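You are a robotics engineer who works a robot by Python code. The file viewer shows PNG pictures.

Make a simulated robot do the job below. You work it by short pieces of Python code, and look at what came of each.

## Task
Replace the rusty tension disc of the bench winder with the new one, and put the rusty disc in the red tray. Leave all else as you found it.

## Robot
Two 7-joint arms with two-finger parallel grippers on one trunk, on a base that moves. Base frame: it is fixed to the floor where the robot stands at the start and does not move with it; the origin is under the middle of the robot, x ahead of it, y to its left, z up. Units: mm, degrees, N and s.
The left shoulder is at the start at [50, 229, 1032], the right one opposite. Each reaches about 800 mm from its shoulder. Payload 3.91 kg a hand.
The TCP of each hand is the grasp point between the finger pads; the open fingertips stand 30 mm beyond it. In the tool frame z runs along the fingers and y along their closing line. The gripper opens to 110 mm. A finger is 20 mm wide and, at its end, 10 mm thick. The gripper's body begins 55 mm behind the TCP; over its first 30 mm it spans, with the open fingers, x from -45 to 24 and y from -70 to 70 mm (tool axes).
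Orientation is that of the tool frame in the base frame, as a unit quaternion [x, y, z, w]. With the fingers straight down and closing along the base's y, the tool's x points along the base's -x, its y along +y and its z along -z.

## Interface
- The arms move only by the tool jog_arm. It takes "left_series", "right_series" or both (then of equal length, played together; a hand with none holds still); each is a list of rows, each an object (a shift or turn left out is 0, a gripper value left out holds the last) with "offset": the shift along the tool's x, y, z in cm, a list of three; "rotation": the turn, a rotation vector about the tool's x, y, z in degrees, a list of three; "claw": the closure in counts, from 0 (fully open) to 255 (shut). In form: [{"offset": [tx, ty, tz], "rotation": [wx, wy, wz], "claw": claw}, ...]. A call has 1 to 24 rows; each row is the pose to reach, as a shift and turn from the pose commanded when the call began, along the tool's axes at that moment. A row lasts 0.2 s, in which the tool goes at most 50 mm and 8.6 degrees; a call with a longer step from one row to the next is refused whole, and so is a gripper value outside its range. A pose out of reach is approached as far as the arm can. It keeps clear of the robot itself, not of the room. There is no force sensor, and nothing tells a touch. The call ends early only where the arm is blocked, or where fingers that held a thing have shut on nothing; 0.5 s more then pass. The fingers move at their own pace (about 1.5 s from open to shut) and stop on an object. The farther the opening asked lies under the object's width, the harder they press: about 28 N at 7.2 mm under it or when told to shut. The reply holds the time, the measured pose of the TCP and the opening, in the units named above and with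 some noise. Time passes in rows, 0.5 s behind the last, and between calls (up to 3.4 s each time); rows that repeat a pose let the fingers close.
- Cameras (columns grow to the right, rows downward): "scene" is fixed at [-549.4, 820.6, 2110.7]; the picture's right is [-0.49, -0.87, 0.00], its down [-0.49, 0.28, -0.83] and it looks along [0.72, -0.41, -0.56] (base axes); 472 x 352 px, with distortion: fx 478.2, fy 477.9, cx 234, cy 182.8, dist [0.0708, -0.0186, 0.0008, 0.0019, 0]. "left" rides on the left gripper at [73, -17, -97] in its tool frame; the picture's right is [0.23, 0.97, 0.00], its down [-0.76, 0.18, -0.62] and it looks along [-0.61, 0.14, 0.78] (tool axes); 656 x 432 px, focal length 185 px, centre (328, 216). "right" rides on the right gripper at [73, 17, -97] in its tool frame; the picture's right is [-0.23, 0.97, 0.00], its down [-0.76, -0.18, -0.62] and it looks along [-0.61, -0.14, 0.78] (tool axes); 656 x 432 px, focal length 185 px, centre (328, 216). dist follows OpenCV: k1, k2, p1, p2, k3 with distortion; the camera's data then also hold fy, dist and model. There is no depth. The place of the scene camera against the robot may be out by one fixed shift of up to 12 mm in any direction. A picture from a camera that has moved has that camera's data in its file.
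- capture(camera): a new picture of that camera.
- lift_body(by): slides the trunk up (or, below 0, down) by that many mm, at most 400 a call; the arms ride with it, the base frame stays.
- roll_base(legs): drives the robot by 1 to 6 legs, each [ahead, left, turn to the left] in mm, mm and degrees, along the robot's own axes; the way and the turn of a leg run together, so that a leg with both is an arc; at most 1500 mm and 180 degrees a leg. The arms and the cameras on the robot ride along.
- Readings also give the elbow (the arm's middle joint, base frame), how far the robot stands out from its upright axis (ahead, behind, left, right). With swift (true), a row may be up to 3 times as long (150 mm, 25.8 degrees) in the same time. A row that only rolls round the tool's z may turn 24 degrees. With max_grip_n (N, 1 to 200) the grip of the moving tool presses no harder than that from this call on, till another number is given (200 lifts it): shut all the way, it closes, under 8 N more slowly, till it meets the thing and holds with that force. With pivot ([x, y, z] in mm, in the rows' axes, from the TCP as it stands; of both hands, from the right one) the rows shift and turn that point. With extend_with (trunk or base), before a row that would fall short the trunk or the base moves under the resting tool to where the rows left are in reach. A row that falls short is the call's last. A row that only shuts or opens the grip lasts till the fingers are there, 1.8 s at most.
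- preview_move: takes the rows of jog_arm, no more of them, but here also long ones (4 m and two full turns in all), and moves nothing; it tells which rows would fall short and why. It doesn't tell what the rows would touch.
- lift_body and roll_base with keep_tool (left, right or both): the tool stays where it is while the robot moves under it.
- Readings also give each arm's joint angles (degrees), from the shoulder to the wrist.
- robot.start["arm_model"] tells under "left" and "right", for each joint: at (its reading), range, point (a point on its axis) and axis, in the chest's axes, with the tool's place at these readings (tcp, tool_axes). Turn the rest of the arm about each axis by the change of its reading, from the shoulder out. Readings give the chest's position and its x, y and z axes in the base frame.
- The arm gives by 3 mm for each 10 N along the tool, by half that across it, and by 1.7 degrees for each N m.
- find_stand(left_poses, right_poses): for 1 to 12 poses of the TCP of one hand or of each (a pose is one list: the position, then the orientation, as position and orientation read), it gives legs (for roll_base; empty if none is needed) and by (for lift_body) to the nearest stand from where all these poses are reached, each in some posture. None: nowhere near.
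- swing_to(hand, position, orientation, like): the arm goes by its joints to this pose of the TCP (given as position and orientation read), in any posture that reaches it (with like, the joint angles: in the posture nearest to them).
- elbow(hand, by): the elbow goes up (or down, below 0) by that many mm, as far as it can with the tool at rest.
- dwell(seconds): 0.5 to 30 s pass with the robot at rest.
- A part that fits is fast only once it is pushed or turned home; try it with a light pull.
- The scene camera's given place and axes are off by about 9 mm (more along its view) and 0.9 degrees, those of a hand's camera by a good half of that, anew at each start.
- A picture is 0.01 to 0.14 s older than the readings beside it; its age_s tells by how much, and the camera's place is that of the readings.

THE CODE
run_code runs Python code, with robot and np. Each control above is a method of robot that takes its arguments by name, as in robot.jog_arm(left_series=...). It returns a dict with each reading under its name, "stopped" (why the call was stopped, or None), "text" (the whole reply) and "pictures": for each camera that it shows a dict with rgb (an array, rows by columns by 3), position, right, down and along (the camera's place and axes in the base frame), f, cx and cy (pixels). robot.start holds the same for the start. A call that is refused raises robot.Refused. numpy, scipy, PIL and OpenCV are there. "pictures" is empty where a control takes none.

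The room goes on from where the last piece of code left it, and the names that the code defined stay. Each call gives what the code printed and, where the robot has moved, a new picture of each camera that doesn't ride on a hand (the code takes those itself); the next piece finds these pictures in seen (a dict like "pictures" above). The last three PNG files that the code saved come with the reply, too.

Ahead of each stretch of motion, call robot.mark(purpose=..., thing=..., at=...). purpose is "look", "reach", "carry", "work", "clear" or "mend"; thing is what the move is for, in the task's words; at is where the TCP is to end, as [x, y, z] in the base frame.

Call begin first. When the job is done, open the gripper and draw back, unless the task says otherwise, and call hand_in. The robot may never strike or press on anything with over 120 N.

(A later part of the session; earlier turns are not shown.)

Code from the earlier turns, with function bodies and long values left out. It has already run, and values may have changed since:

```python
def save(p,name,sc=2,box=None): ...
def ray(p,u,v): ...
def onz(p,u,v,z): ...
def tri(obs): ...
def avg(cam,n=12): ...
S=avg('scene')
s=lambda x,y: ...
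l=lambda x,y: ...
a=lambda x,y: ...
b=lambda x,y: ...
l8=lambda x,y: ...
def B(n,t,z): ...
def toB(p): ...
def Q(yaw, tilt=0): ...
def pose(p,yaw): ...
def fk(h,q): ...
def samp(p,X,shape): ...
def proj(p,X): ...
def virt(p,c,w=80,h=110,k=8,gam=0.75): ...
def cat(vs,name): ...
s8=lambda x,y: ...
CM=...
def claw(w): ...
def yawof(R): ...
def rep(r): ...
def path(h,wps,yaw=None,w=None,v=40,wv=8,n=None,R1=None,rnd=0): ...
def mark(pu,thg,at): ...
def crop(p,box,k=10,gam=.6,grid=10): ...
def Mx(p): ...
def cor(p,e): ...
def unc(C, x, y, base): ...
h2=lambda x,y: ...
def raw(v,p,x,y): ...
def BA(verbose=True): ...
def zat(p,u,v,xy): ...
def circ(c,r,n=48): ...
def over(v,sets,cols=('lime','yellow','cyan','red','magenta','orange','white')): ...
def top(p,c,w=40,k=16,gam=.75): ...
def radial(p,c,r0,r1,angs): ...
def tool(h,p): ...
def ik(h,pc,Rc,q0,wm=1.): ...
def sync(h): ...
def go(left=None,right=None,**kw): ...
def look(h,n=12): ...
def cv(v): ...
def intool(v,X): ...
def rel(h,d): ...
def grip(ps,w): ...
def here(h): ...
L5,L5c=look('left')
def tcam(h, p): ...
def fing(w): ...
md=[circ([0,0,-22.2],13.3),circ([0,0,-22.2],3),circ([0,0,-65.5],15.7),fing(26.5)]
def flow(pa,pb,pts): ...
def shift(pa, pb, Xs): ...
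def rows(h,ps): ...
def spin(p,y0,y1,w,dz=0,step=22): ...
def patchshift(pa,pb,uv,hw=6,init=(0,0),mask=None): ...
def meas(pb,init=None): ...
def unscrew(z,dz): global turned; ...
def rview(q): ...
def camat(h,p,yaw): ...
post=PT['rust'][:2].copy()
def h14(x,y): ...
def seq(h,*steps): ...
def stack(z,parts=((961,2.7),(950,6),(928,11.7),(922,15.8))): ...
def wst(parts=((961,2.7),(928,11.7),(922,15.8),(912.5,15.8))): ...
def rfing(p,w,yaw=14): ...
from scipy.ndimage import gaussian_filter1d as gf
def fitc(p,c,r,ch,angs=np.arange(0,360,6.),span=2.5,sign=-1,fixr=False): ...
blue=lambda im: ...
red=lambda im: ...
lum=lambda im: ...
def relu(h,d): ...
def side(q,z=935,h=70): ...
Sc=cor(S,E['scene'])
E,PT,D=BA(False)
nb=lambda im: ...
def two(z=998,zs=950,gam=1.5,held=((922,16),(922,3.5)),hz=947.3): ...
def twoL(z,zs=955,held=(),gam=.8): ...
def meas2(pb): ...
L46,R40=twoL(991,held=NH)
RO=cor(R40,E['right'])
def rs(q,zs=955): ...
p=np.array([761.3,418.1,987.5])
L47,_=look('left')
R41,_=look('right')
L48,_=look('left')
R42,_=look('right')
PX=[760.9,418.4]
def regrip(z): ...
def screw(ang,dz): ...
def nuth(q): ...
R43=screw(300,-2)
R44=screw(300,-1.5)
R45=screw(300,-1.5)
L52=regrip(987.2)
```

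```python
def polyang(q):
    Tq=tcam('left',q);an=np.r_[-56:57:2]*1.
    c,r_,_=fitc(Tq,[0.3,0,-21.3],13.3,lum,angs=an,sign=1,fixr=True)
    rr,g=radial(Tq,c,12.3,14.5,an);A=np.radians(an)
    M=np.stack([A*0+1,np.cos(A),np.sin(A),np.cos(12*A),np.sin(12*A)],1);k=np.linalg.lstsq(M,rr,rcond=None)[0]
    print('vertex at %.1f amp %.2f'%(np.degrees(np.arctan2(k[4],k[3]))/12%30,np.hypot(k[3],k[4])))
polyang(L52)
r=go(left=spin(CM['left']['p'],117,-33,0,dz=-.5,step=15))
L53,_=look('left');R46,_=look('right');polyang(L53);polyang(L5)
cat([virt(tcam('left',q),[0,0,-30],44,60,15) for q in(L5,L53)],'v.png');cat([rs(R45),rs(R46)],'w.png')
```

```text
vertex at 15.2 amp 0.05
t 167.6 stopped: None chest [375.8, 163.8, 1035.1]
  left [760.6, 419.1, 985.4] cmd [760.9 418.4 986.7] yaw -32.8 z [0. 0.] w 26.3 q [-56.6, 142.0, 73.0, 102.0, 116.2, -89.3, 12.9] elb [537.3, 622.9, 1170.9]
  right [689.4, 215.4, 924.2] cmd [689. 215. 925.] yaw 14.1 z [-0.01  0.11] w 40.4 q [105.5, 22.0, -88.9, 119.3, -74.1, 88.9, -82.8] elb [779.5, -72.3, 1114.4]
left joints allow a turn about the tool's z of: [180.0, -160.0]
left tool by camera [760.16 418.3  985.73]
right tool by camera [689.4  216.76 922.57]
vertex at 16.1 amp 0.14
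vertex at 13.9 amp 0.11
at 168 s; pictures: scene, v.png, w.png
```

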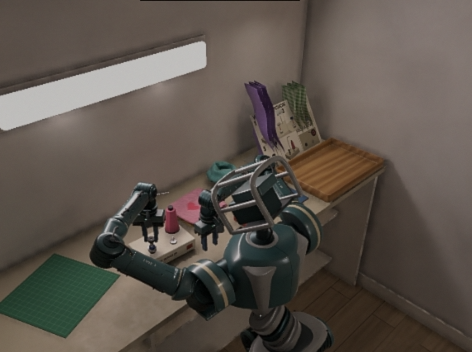

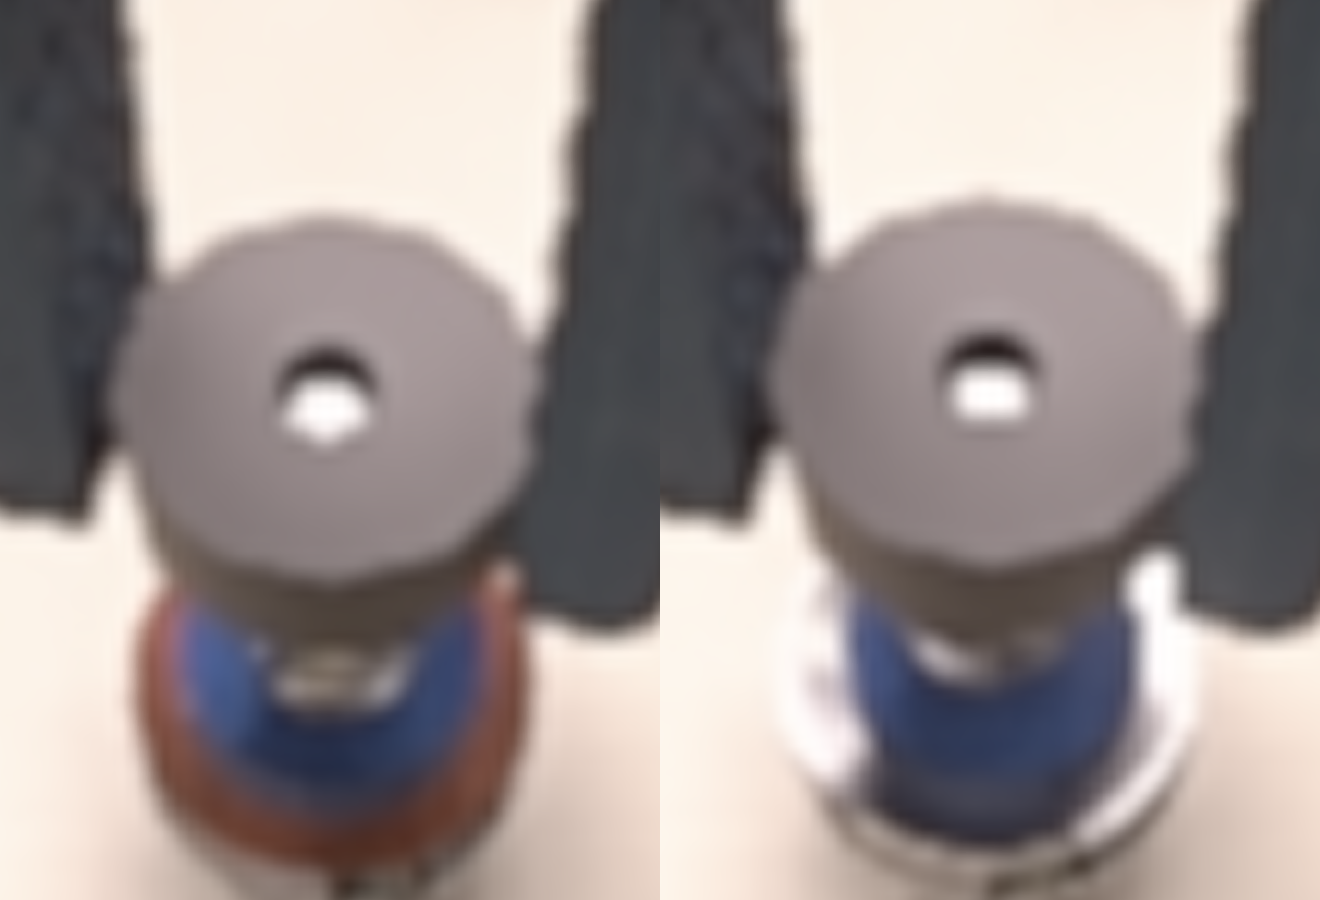

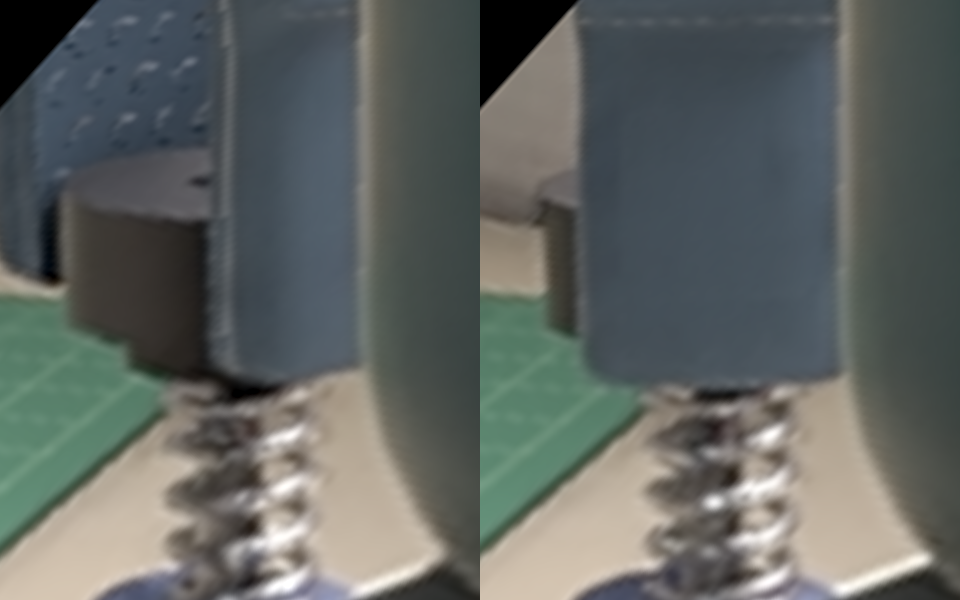

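```python
def more(y0,y1):
    go(left=spin(CM['left']['p'],y0,y1,0,dz=-.1,step=12));q,_=look('left');polyang(q);qr_,_=look('right')
    cat([virt(tcam('left',x),[0,0,-30],40,50,12) for x in(L53,q)]+[rs(qr_)],'v.png');return q,qr_
L54,R47=more(-33,-78)
```

```text
t 169.2 stopped: None chest [375.9, 163.9, 1035.1]
  left [760.6, 419.1, 985.3] cmd [760.9 418.4 986.6] yaw -78.0 z [-0.09  0.07] w 26.3 q [-54.9, 142.4, 70.7, 102.0, 117.4, -88.0, -32.9] elb [536.4, 620.7, 1175.3]
  right [689.5, 215.4, 924.1] cmd [689. 215. 925.] yaw 14.1 z [-0.01  0.11] w 40.4 q [105.5, 22.0, -88.9, 119.3, -74.1, 88.9, -82.8] elb [779.5, -72.3, 1114.4]
left joints allow a turn about the tool's z of: [140.0, -210.0]
left tool by camera [760.74 418.99 985.47]
vertex at 14.1 amp 0.11
right tool by camera [689.48 216.74 922.46]
at 169 s; pictures: scene, v.png
```

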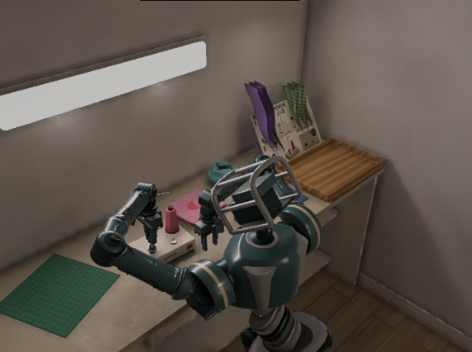

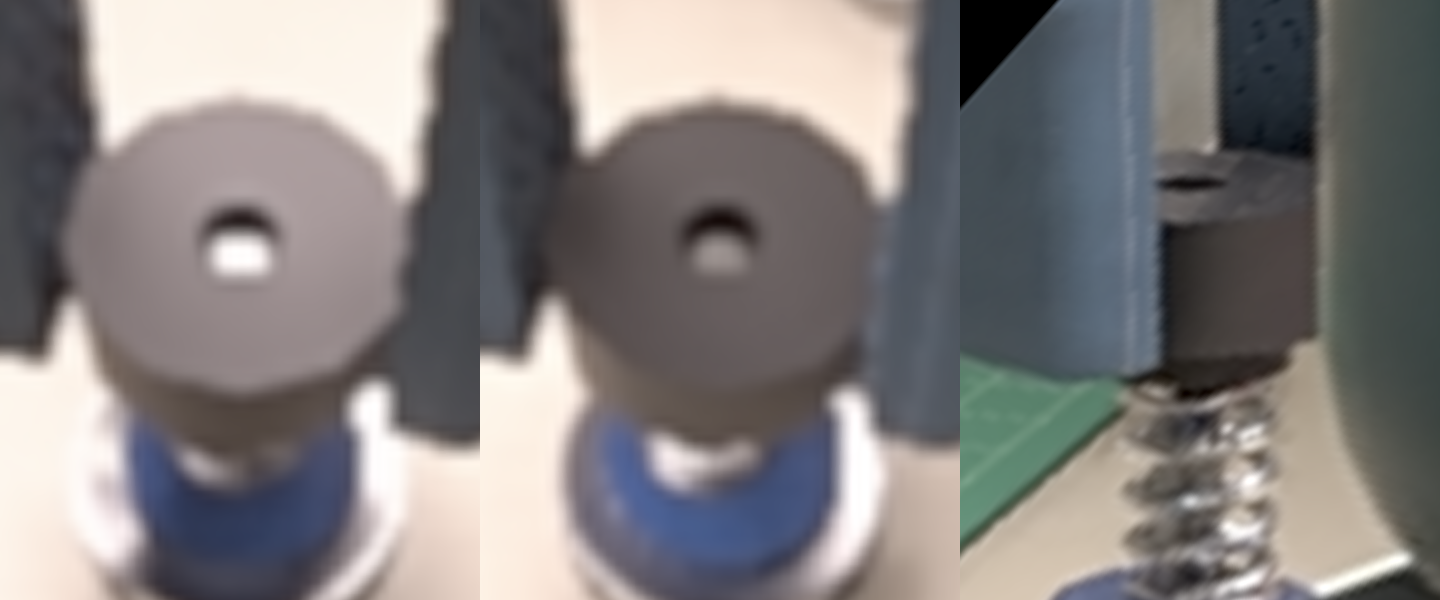

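```python
L55,R48=more(-78,-133)
```

```text
t 170.7 stopped: None chest [377.5, 164.4, 1032.2]
  left [760.5, 419.0, 985.1] cmd [760.9 418.4 986.5] yaw -132.6 z [-0.2   0.16] w 26.3 q [-56.3, 142.1, 72.7, 101.9, 116.3, -89.3, -86.8] elb [537.4, 619.9, 1168.6]
  right [689.6, 215.7, 924.2] cmd [689. 215. 925.] yaw 14.1 z [-0.01  0.11] w 40.4 q [105.6, 22.0, -88.8, 119.2, -74.0, 88.9, -82.9] elb [779.5, -72.3, 1114.4]
left joints allow a turn about the tool's z of: [80.0, -260.0]
left tool by camera [761.03 418.8  985.1 ]
vertex at 16.3 amp 0.15
right tool by camera [689.6  216.95 922.57]
at 171 s; pictures: scene, v.png
```

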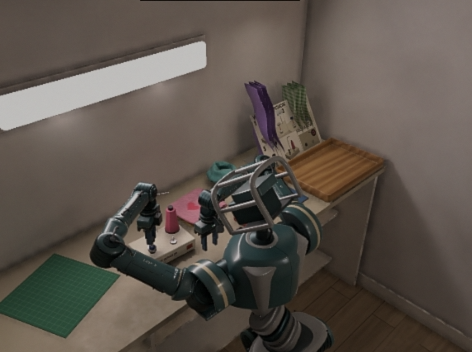

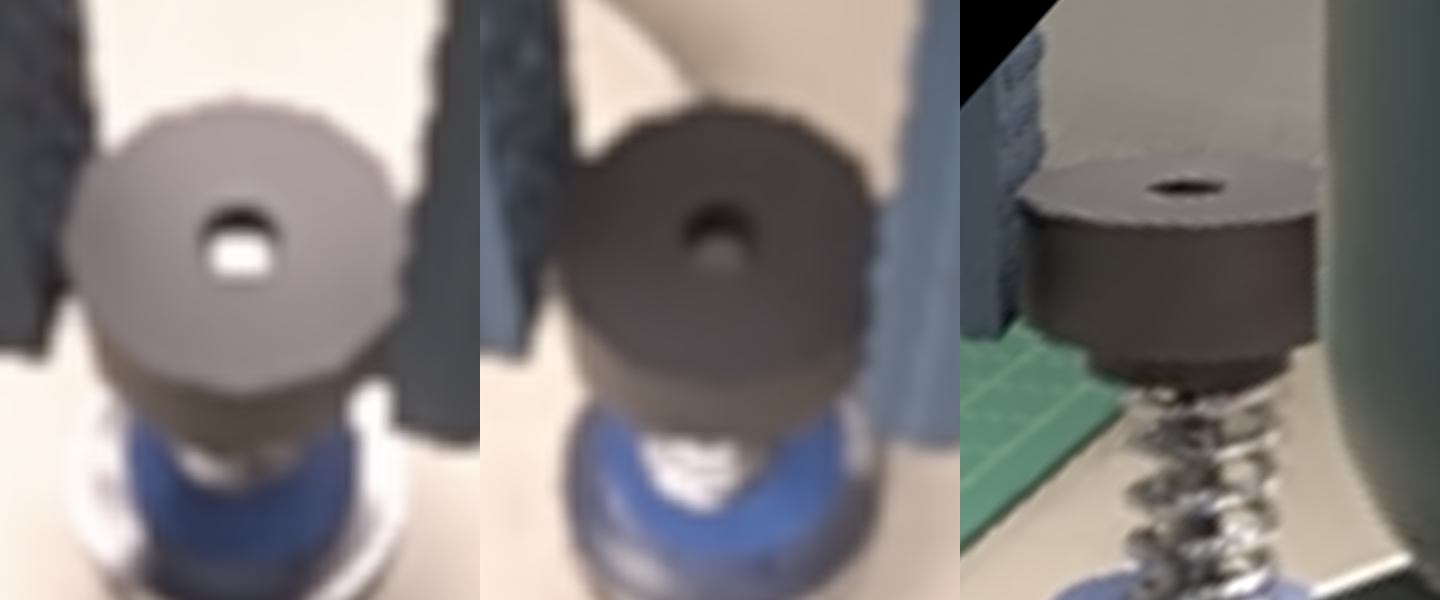

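```python
print(yawof(tool('left',L55)[1]));L56,R49=more(-133,-153);print(yawof(tool('left',L56)[1]))
```

```text
-132.7579092031866
t 171.6 stopped: None chest [377.3, 164.2, 1031.9]
  left [760.3, 418.9, 985.1] cmd [760.9 418.4 986.4] yaw -152.5 z [0.06 0.25] w 26.3 q [-55.8, 142.2, 72.1, 102.0, 116.6, -88.9, -106.9] elb [534.4, 620.1, 1173.7]
  right [689.4, 215.5, 924.2] cmd [689. 215. 925.] yaw 14.1 z [-0.01  0.11] w 40.4 q [105.6, 22.0, -88.7, 119.2, -73.9, 88.9, -82.9] elb [779.5, -72.3, 1114.4]
left joints allow a turn about the tool's z of: [60.0, -280.0]
left tool by camera [759.9  417.64 985.05]
vertex at 16.7 amp 0.07
right tool by camera [689.4  216.86 922.67]
-152.61228153581646
at 172 s; pictures: scene, v.png
```

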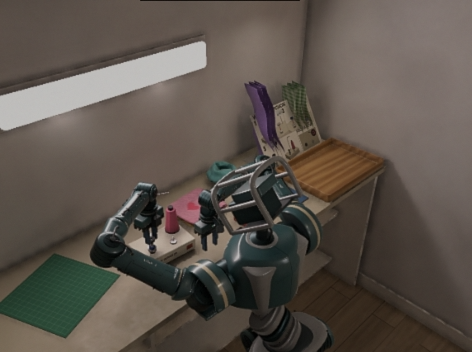

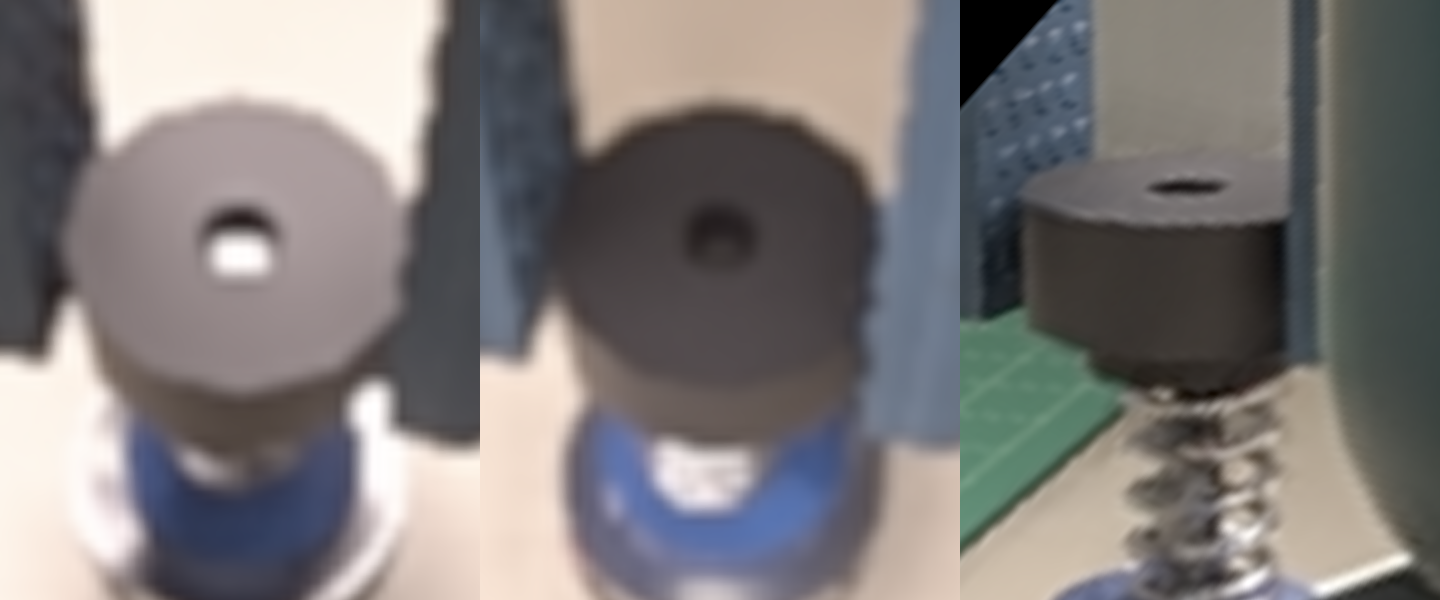

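```python
L57,R50=more(-153,-173);print(yawof(tool('left',L57)[1]))
for q in (R45,R48,R49,R50): nuth(q)
```

```text
t 172.4 stopped: None chest [377.4, 165.2, 1033.9]
  left [760.3, 419.0, 985.3] cmd [760.9 418.4 986.3] yaw -172.3 z [0.21 0.36] w 26.8 q [-55.3, 142.4, 71.4, 102.1, 116.8, -88.5, -126.7] elb [535.1, 623.0, 1176.7]
  right [689.4, 215.6, 924.1] cmd [689. 215. 925.] yaw 14.1 z [-0.01  0.11] w 40.4 q [105.5, 22.0, -88.9, 119.3, -74.1, 88.9, -82.8] elb [779.5, -72.3, 1114.4]
left joints allow a turn about the tool's z of: [40.0, -300.0]
left tool by camera [760.41 418.54 986.59]
vertex at 25.3 amp 0.20
right tool by camera [689.41 216.94 922.48]
-172.17051927317658
ref shift [ 0.42 -0.28] edge px 217
ref shift [ 0.3 -0.1] edge px 224
ref shift [ 0.29 -0.06] edge px 223
ref shift [ 0.65 -0.05] edge px 224
at 172 s; pictures: scene, v.png
```

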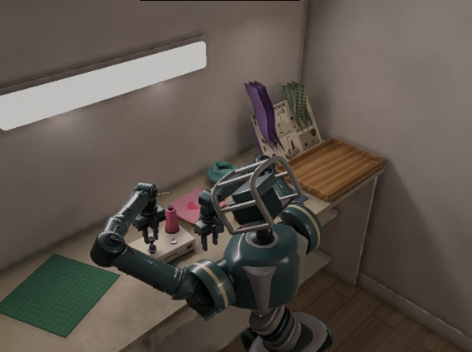

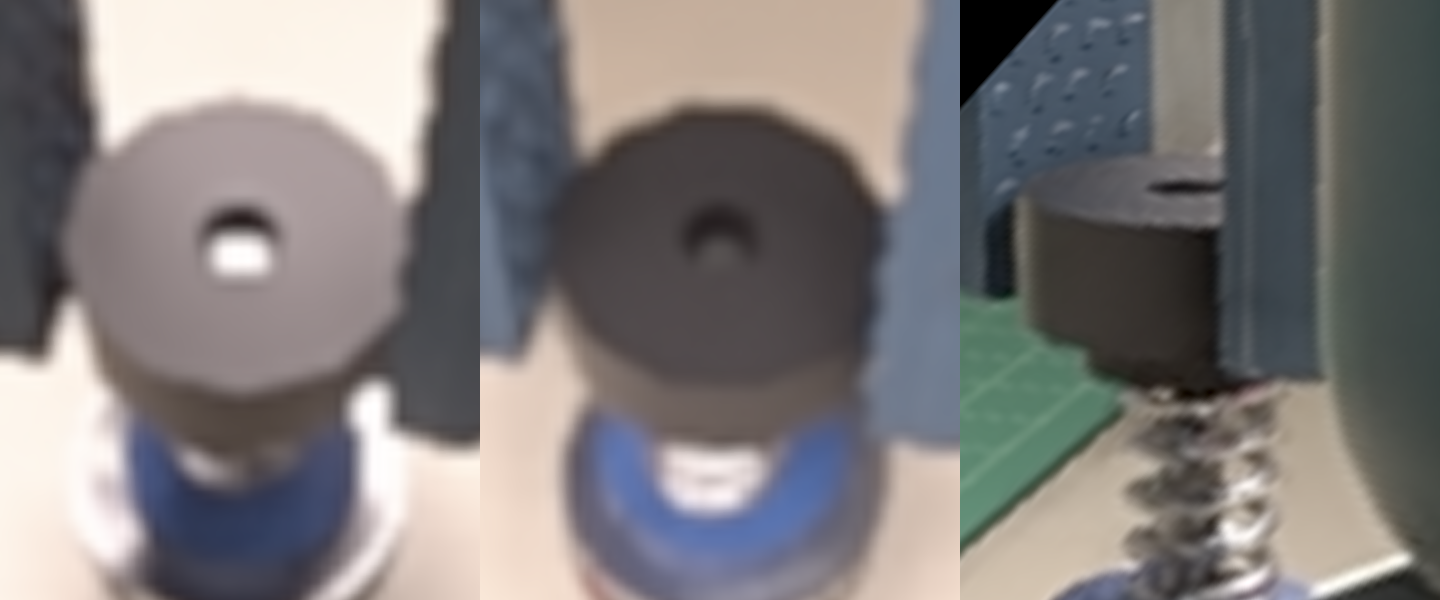

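```python
r=go(left=path('left',[CM['left']['p']+[0,0,3.5]],n=2))
R51,_=look('right');nuth(R51);cat([rs(R50),rs(R51)],'v.png')
```

```text
t 173.0 stopped: None chest [377.9, 165.4, 1033.7]
  left [760.3, 419.0, 985.4] cmd [760.9 418.4 989.8] yaw -172.5 z [-0.01  0.11] w 26.7 q [-55.3, 142.4, 71.4, 102.1, 116.9, -88.6, -127.0] elb [535.5, 617.4, 1176.3]
  right [689.8, 215.8, 923.9] cmd [689. 215. 925.] yaw 14.1 z [-0.11 -0.01] w 40.4 q [105.5, 22.0, -88.8, 119.3, -74.0, 88.9, -82.8] elb [779.5, -72.3, 1114.4]
left joints allow a turn about the tool's z of: [40.0, -300.0]
right tool by camera [689.93 216.31 922.59]
ref shift [0.95 0.11] edge px 222
at 173 s; pictures: scene, v.png
```

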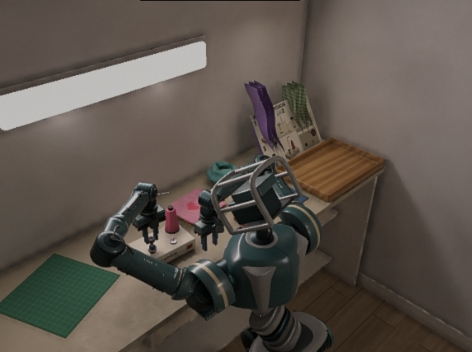

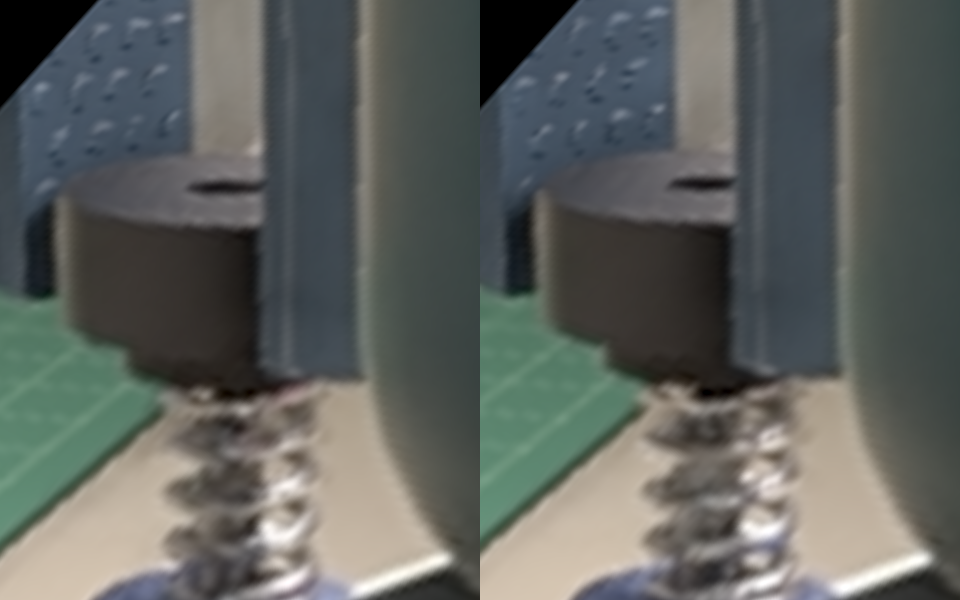

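```python
LE=B(720,370,1060);RE=B(680,0,1040)
mark('clear','thumb nut of the bench winder',LE)
p=CM['left']['p']
pl=seq('left',lambda:[(p,CM['left']['R'],claw(55))],lambda:path('left',[[*p[:2],1030],LE],rnd=30,v=30,w=110))
pr=here('right')+path('right',[RE],v=25,w=110)
r=go(left=pl,right=pr)
S5=avg('scene',12);R52,R52c=look('right');L58,L58c=look('left')
save(R52,'r.png')
cat([crop(S,(100,130,340,310),3,gam=.8),crop(S5,(100,130,340,310),3,gam=.8)],'s.png')
cat([over(virt(q,[*post,935],60,90,8),wst(((965,13.3),(922,16),(901.6,11)))) for q in(L58c,R52c)]+[virt(R52c,[804,-38,860],120,180,4)],'v.png')
```

```text
t 176.4 stopped: None chest [377.8, 164.2, 1034.0]
  left [602.0, 540.0, 1057.8] cmd [ 603.48  539.54 1060.  ] yaw -173.2 z [0.11 0.12] w 110.1 q [-32.3, 110.0, 69.1, 118.3, 123.2, -110.5, -136.4] elb [371.3, 692.5, 1134.3]
  right [658.8, 169.9, 1039.1] cmd [ 658.04  171.41 1040.  ] yaw 14.1 z [-0.34 -0.04] w 109.6 q [117.6, 27.8, -76.2, 119.5, -54.8, 99.5, -82.3] elb [751.6, -108.7, 1167.6]
left joints allow a turn about the tool's z of: [40.0, -340.0]
right joints allow a turn about the tool's z of: [290.0, -100.0]
right tool by camera [ 658.86  170.67 1037.41]
left tool by camera [ 603.34  539.53 1059.19]
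at 176 s; pictures: scene, r.png, s.png, v.png
```

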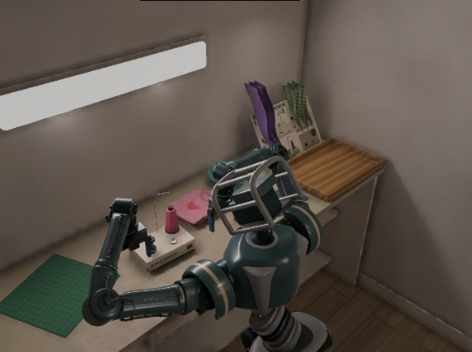

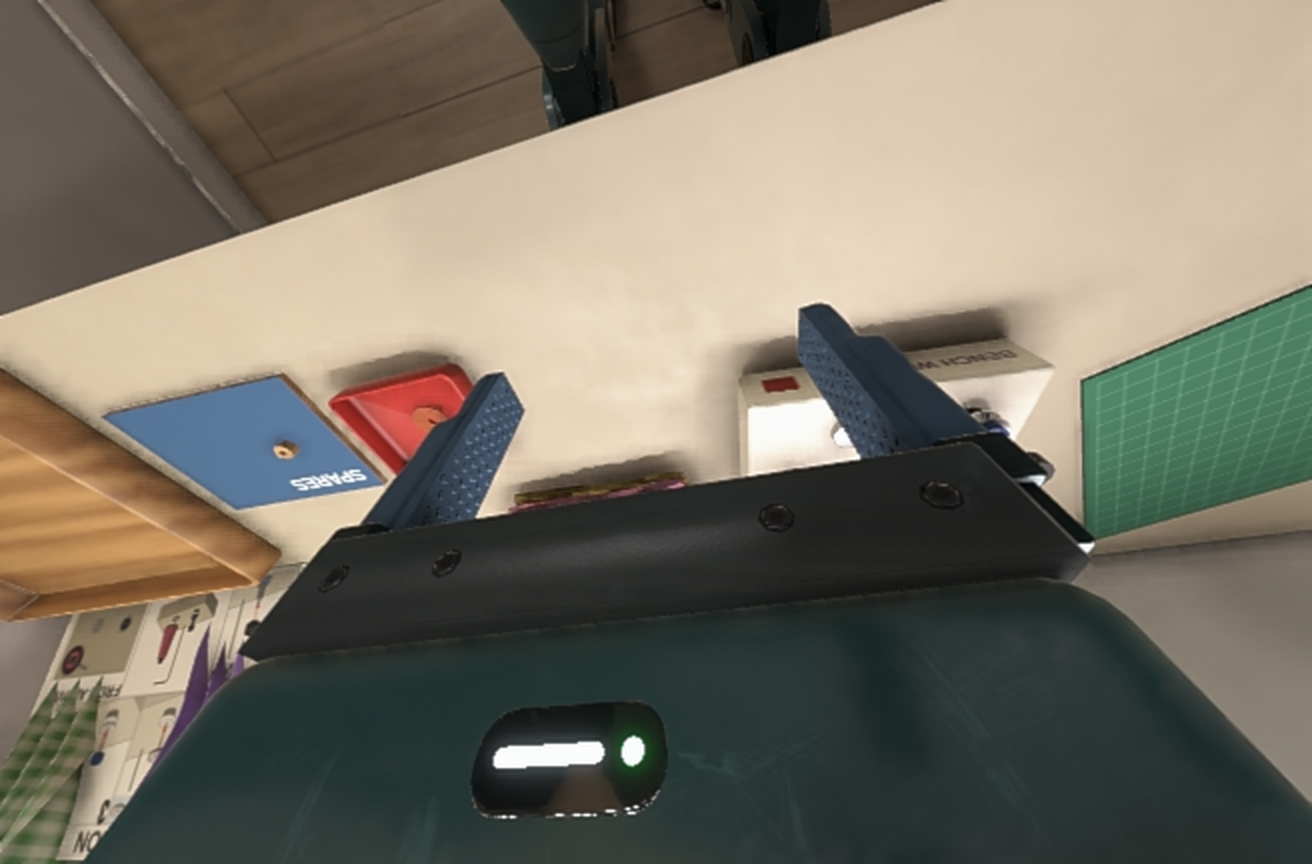

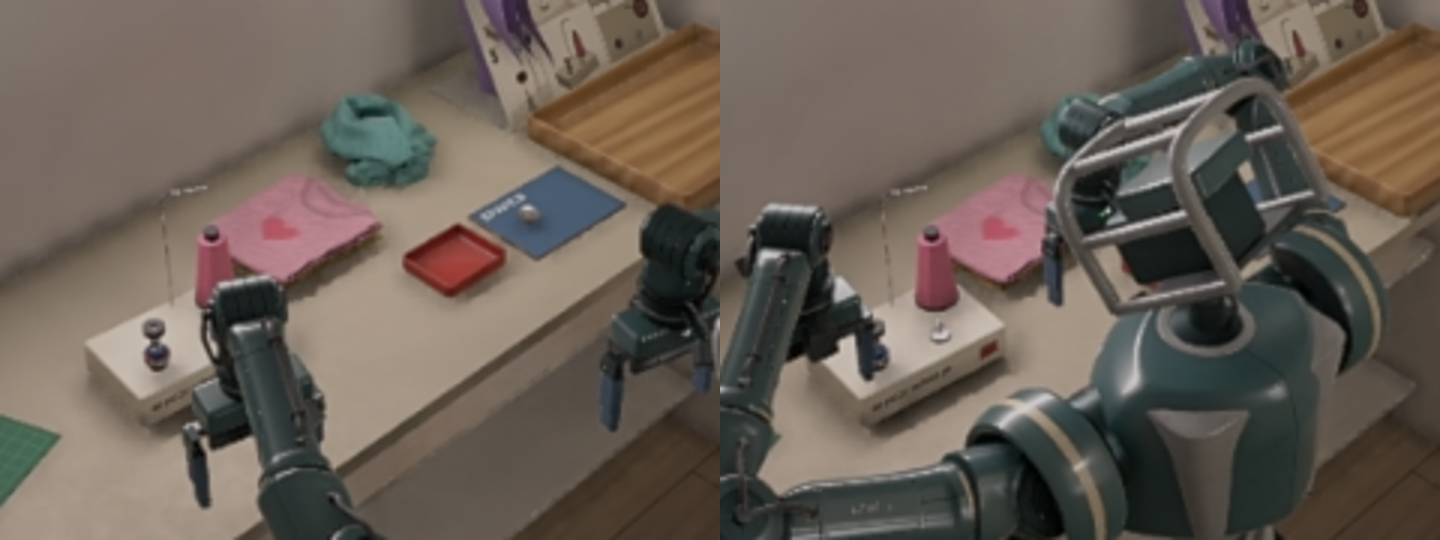

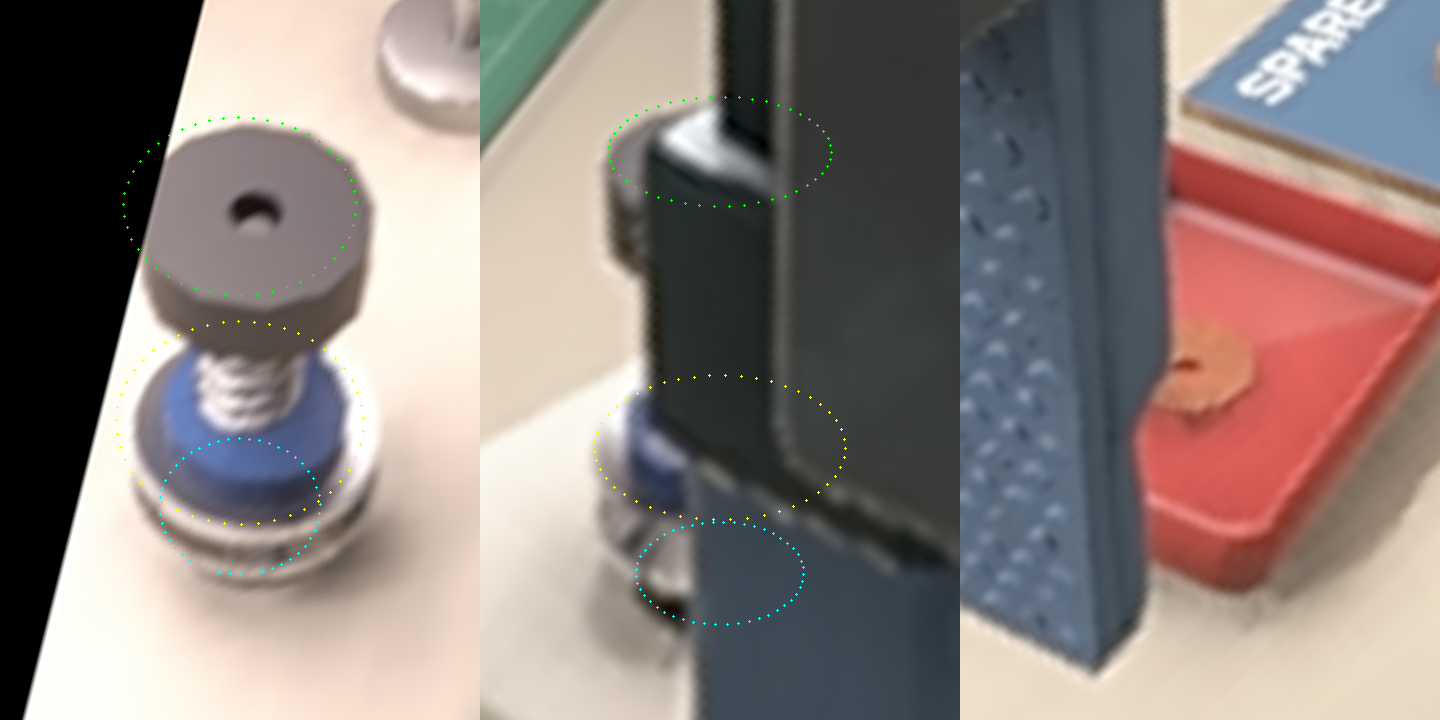

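```python
o,d=ray(R52c,62,345);cat([virt(R52c,o+900*d,520,440,1.5),virt(Sc,onz(Sc,290,130,1000),420,440,1.5)],'v.png')
```

```text
at 176 s; pictures: v.png
```

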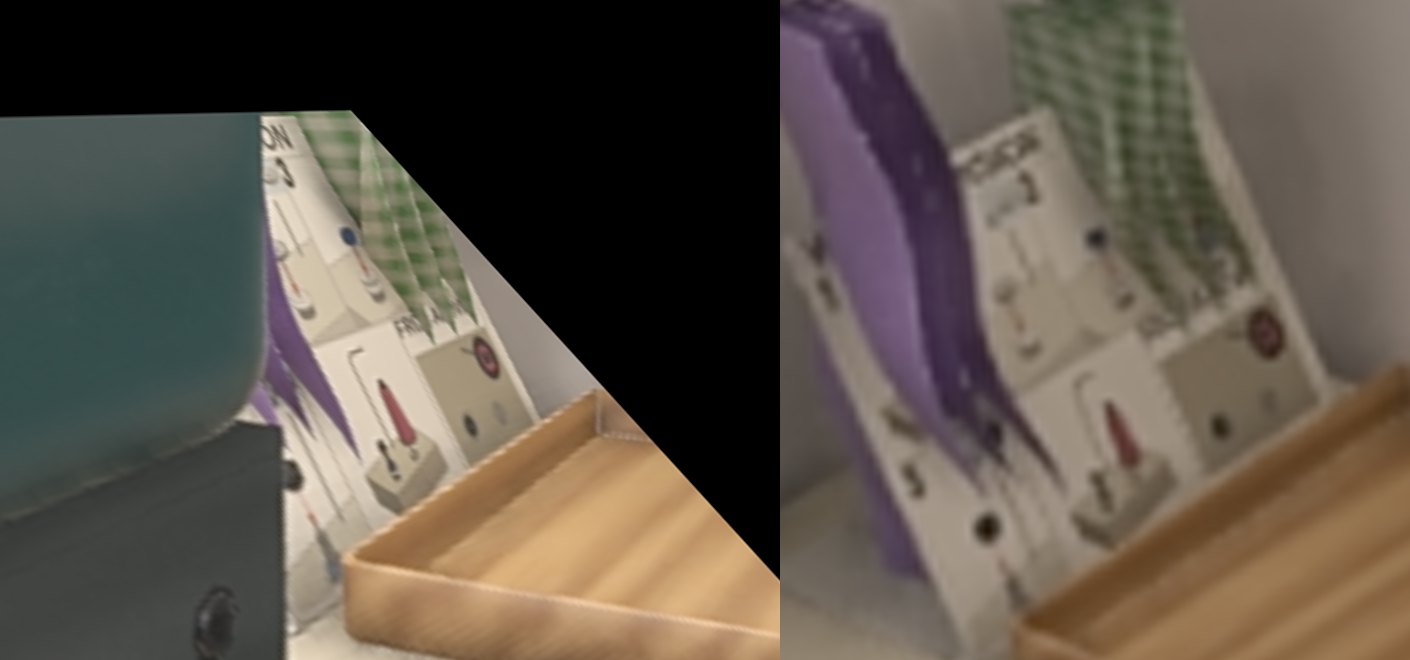

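Request:
hand_in()

```text
Handed in.
```

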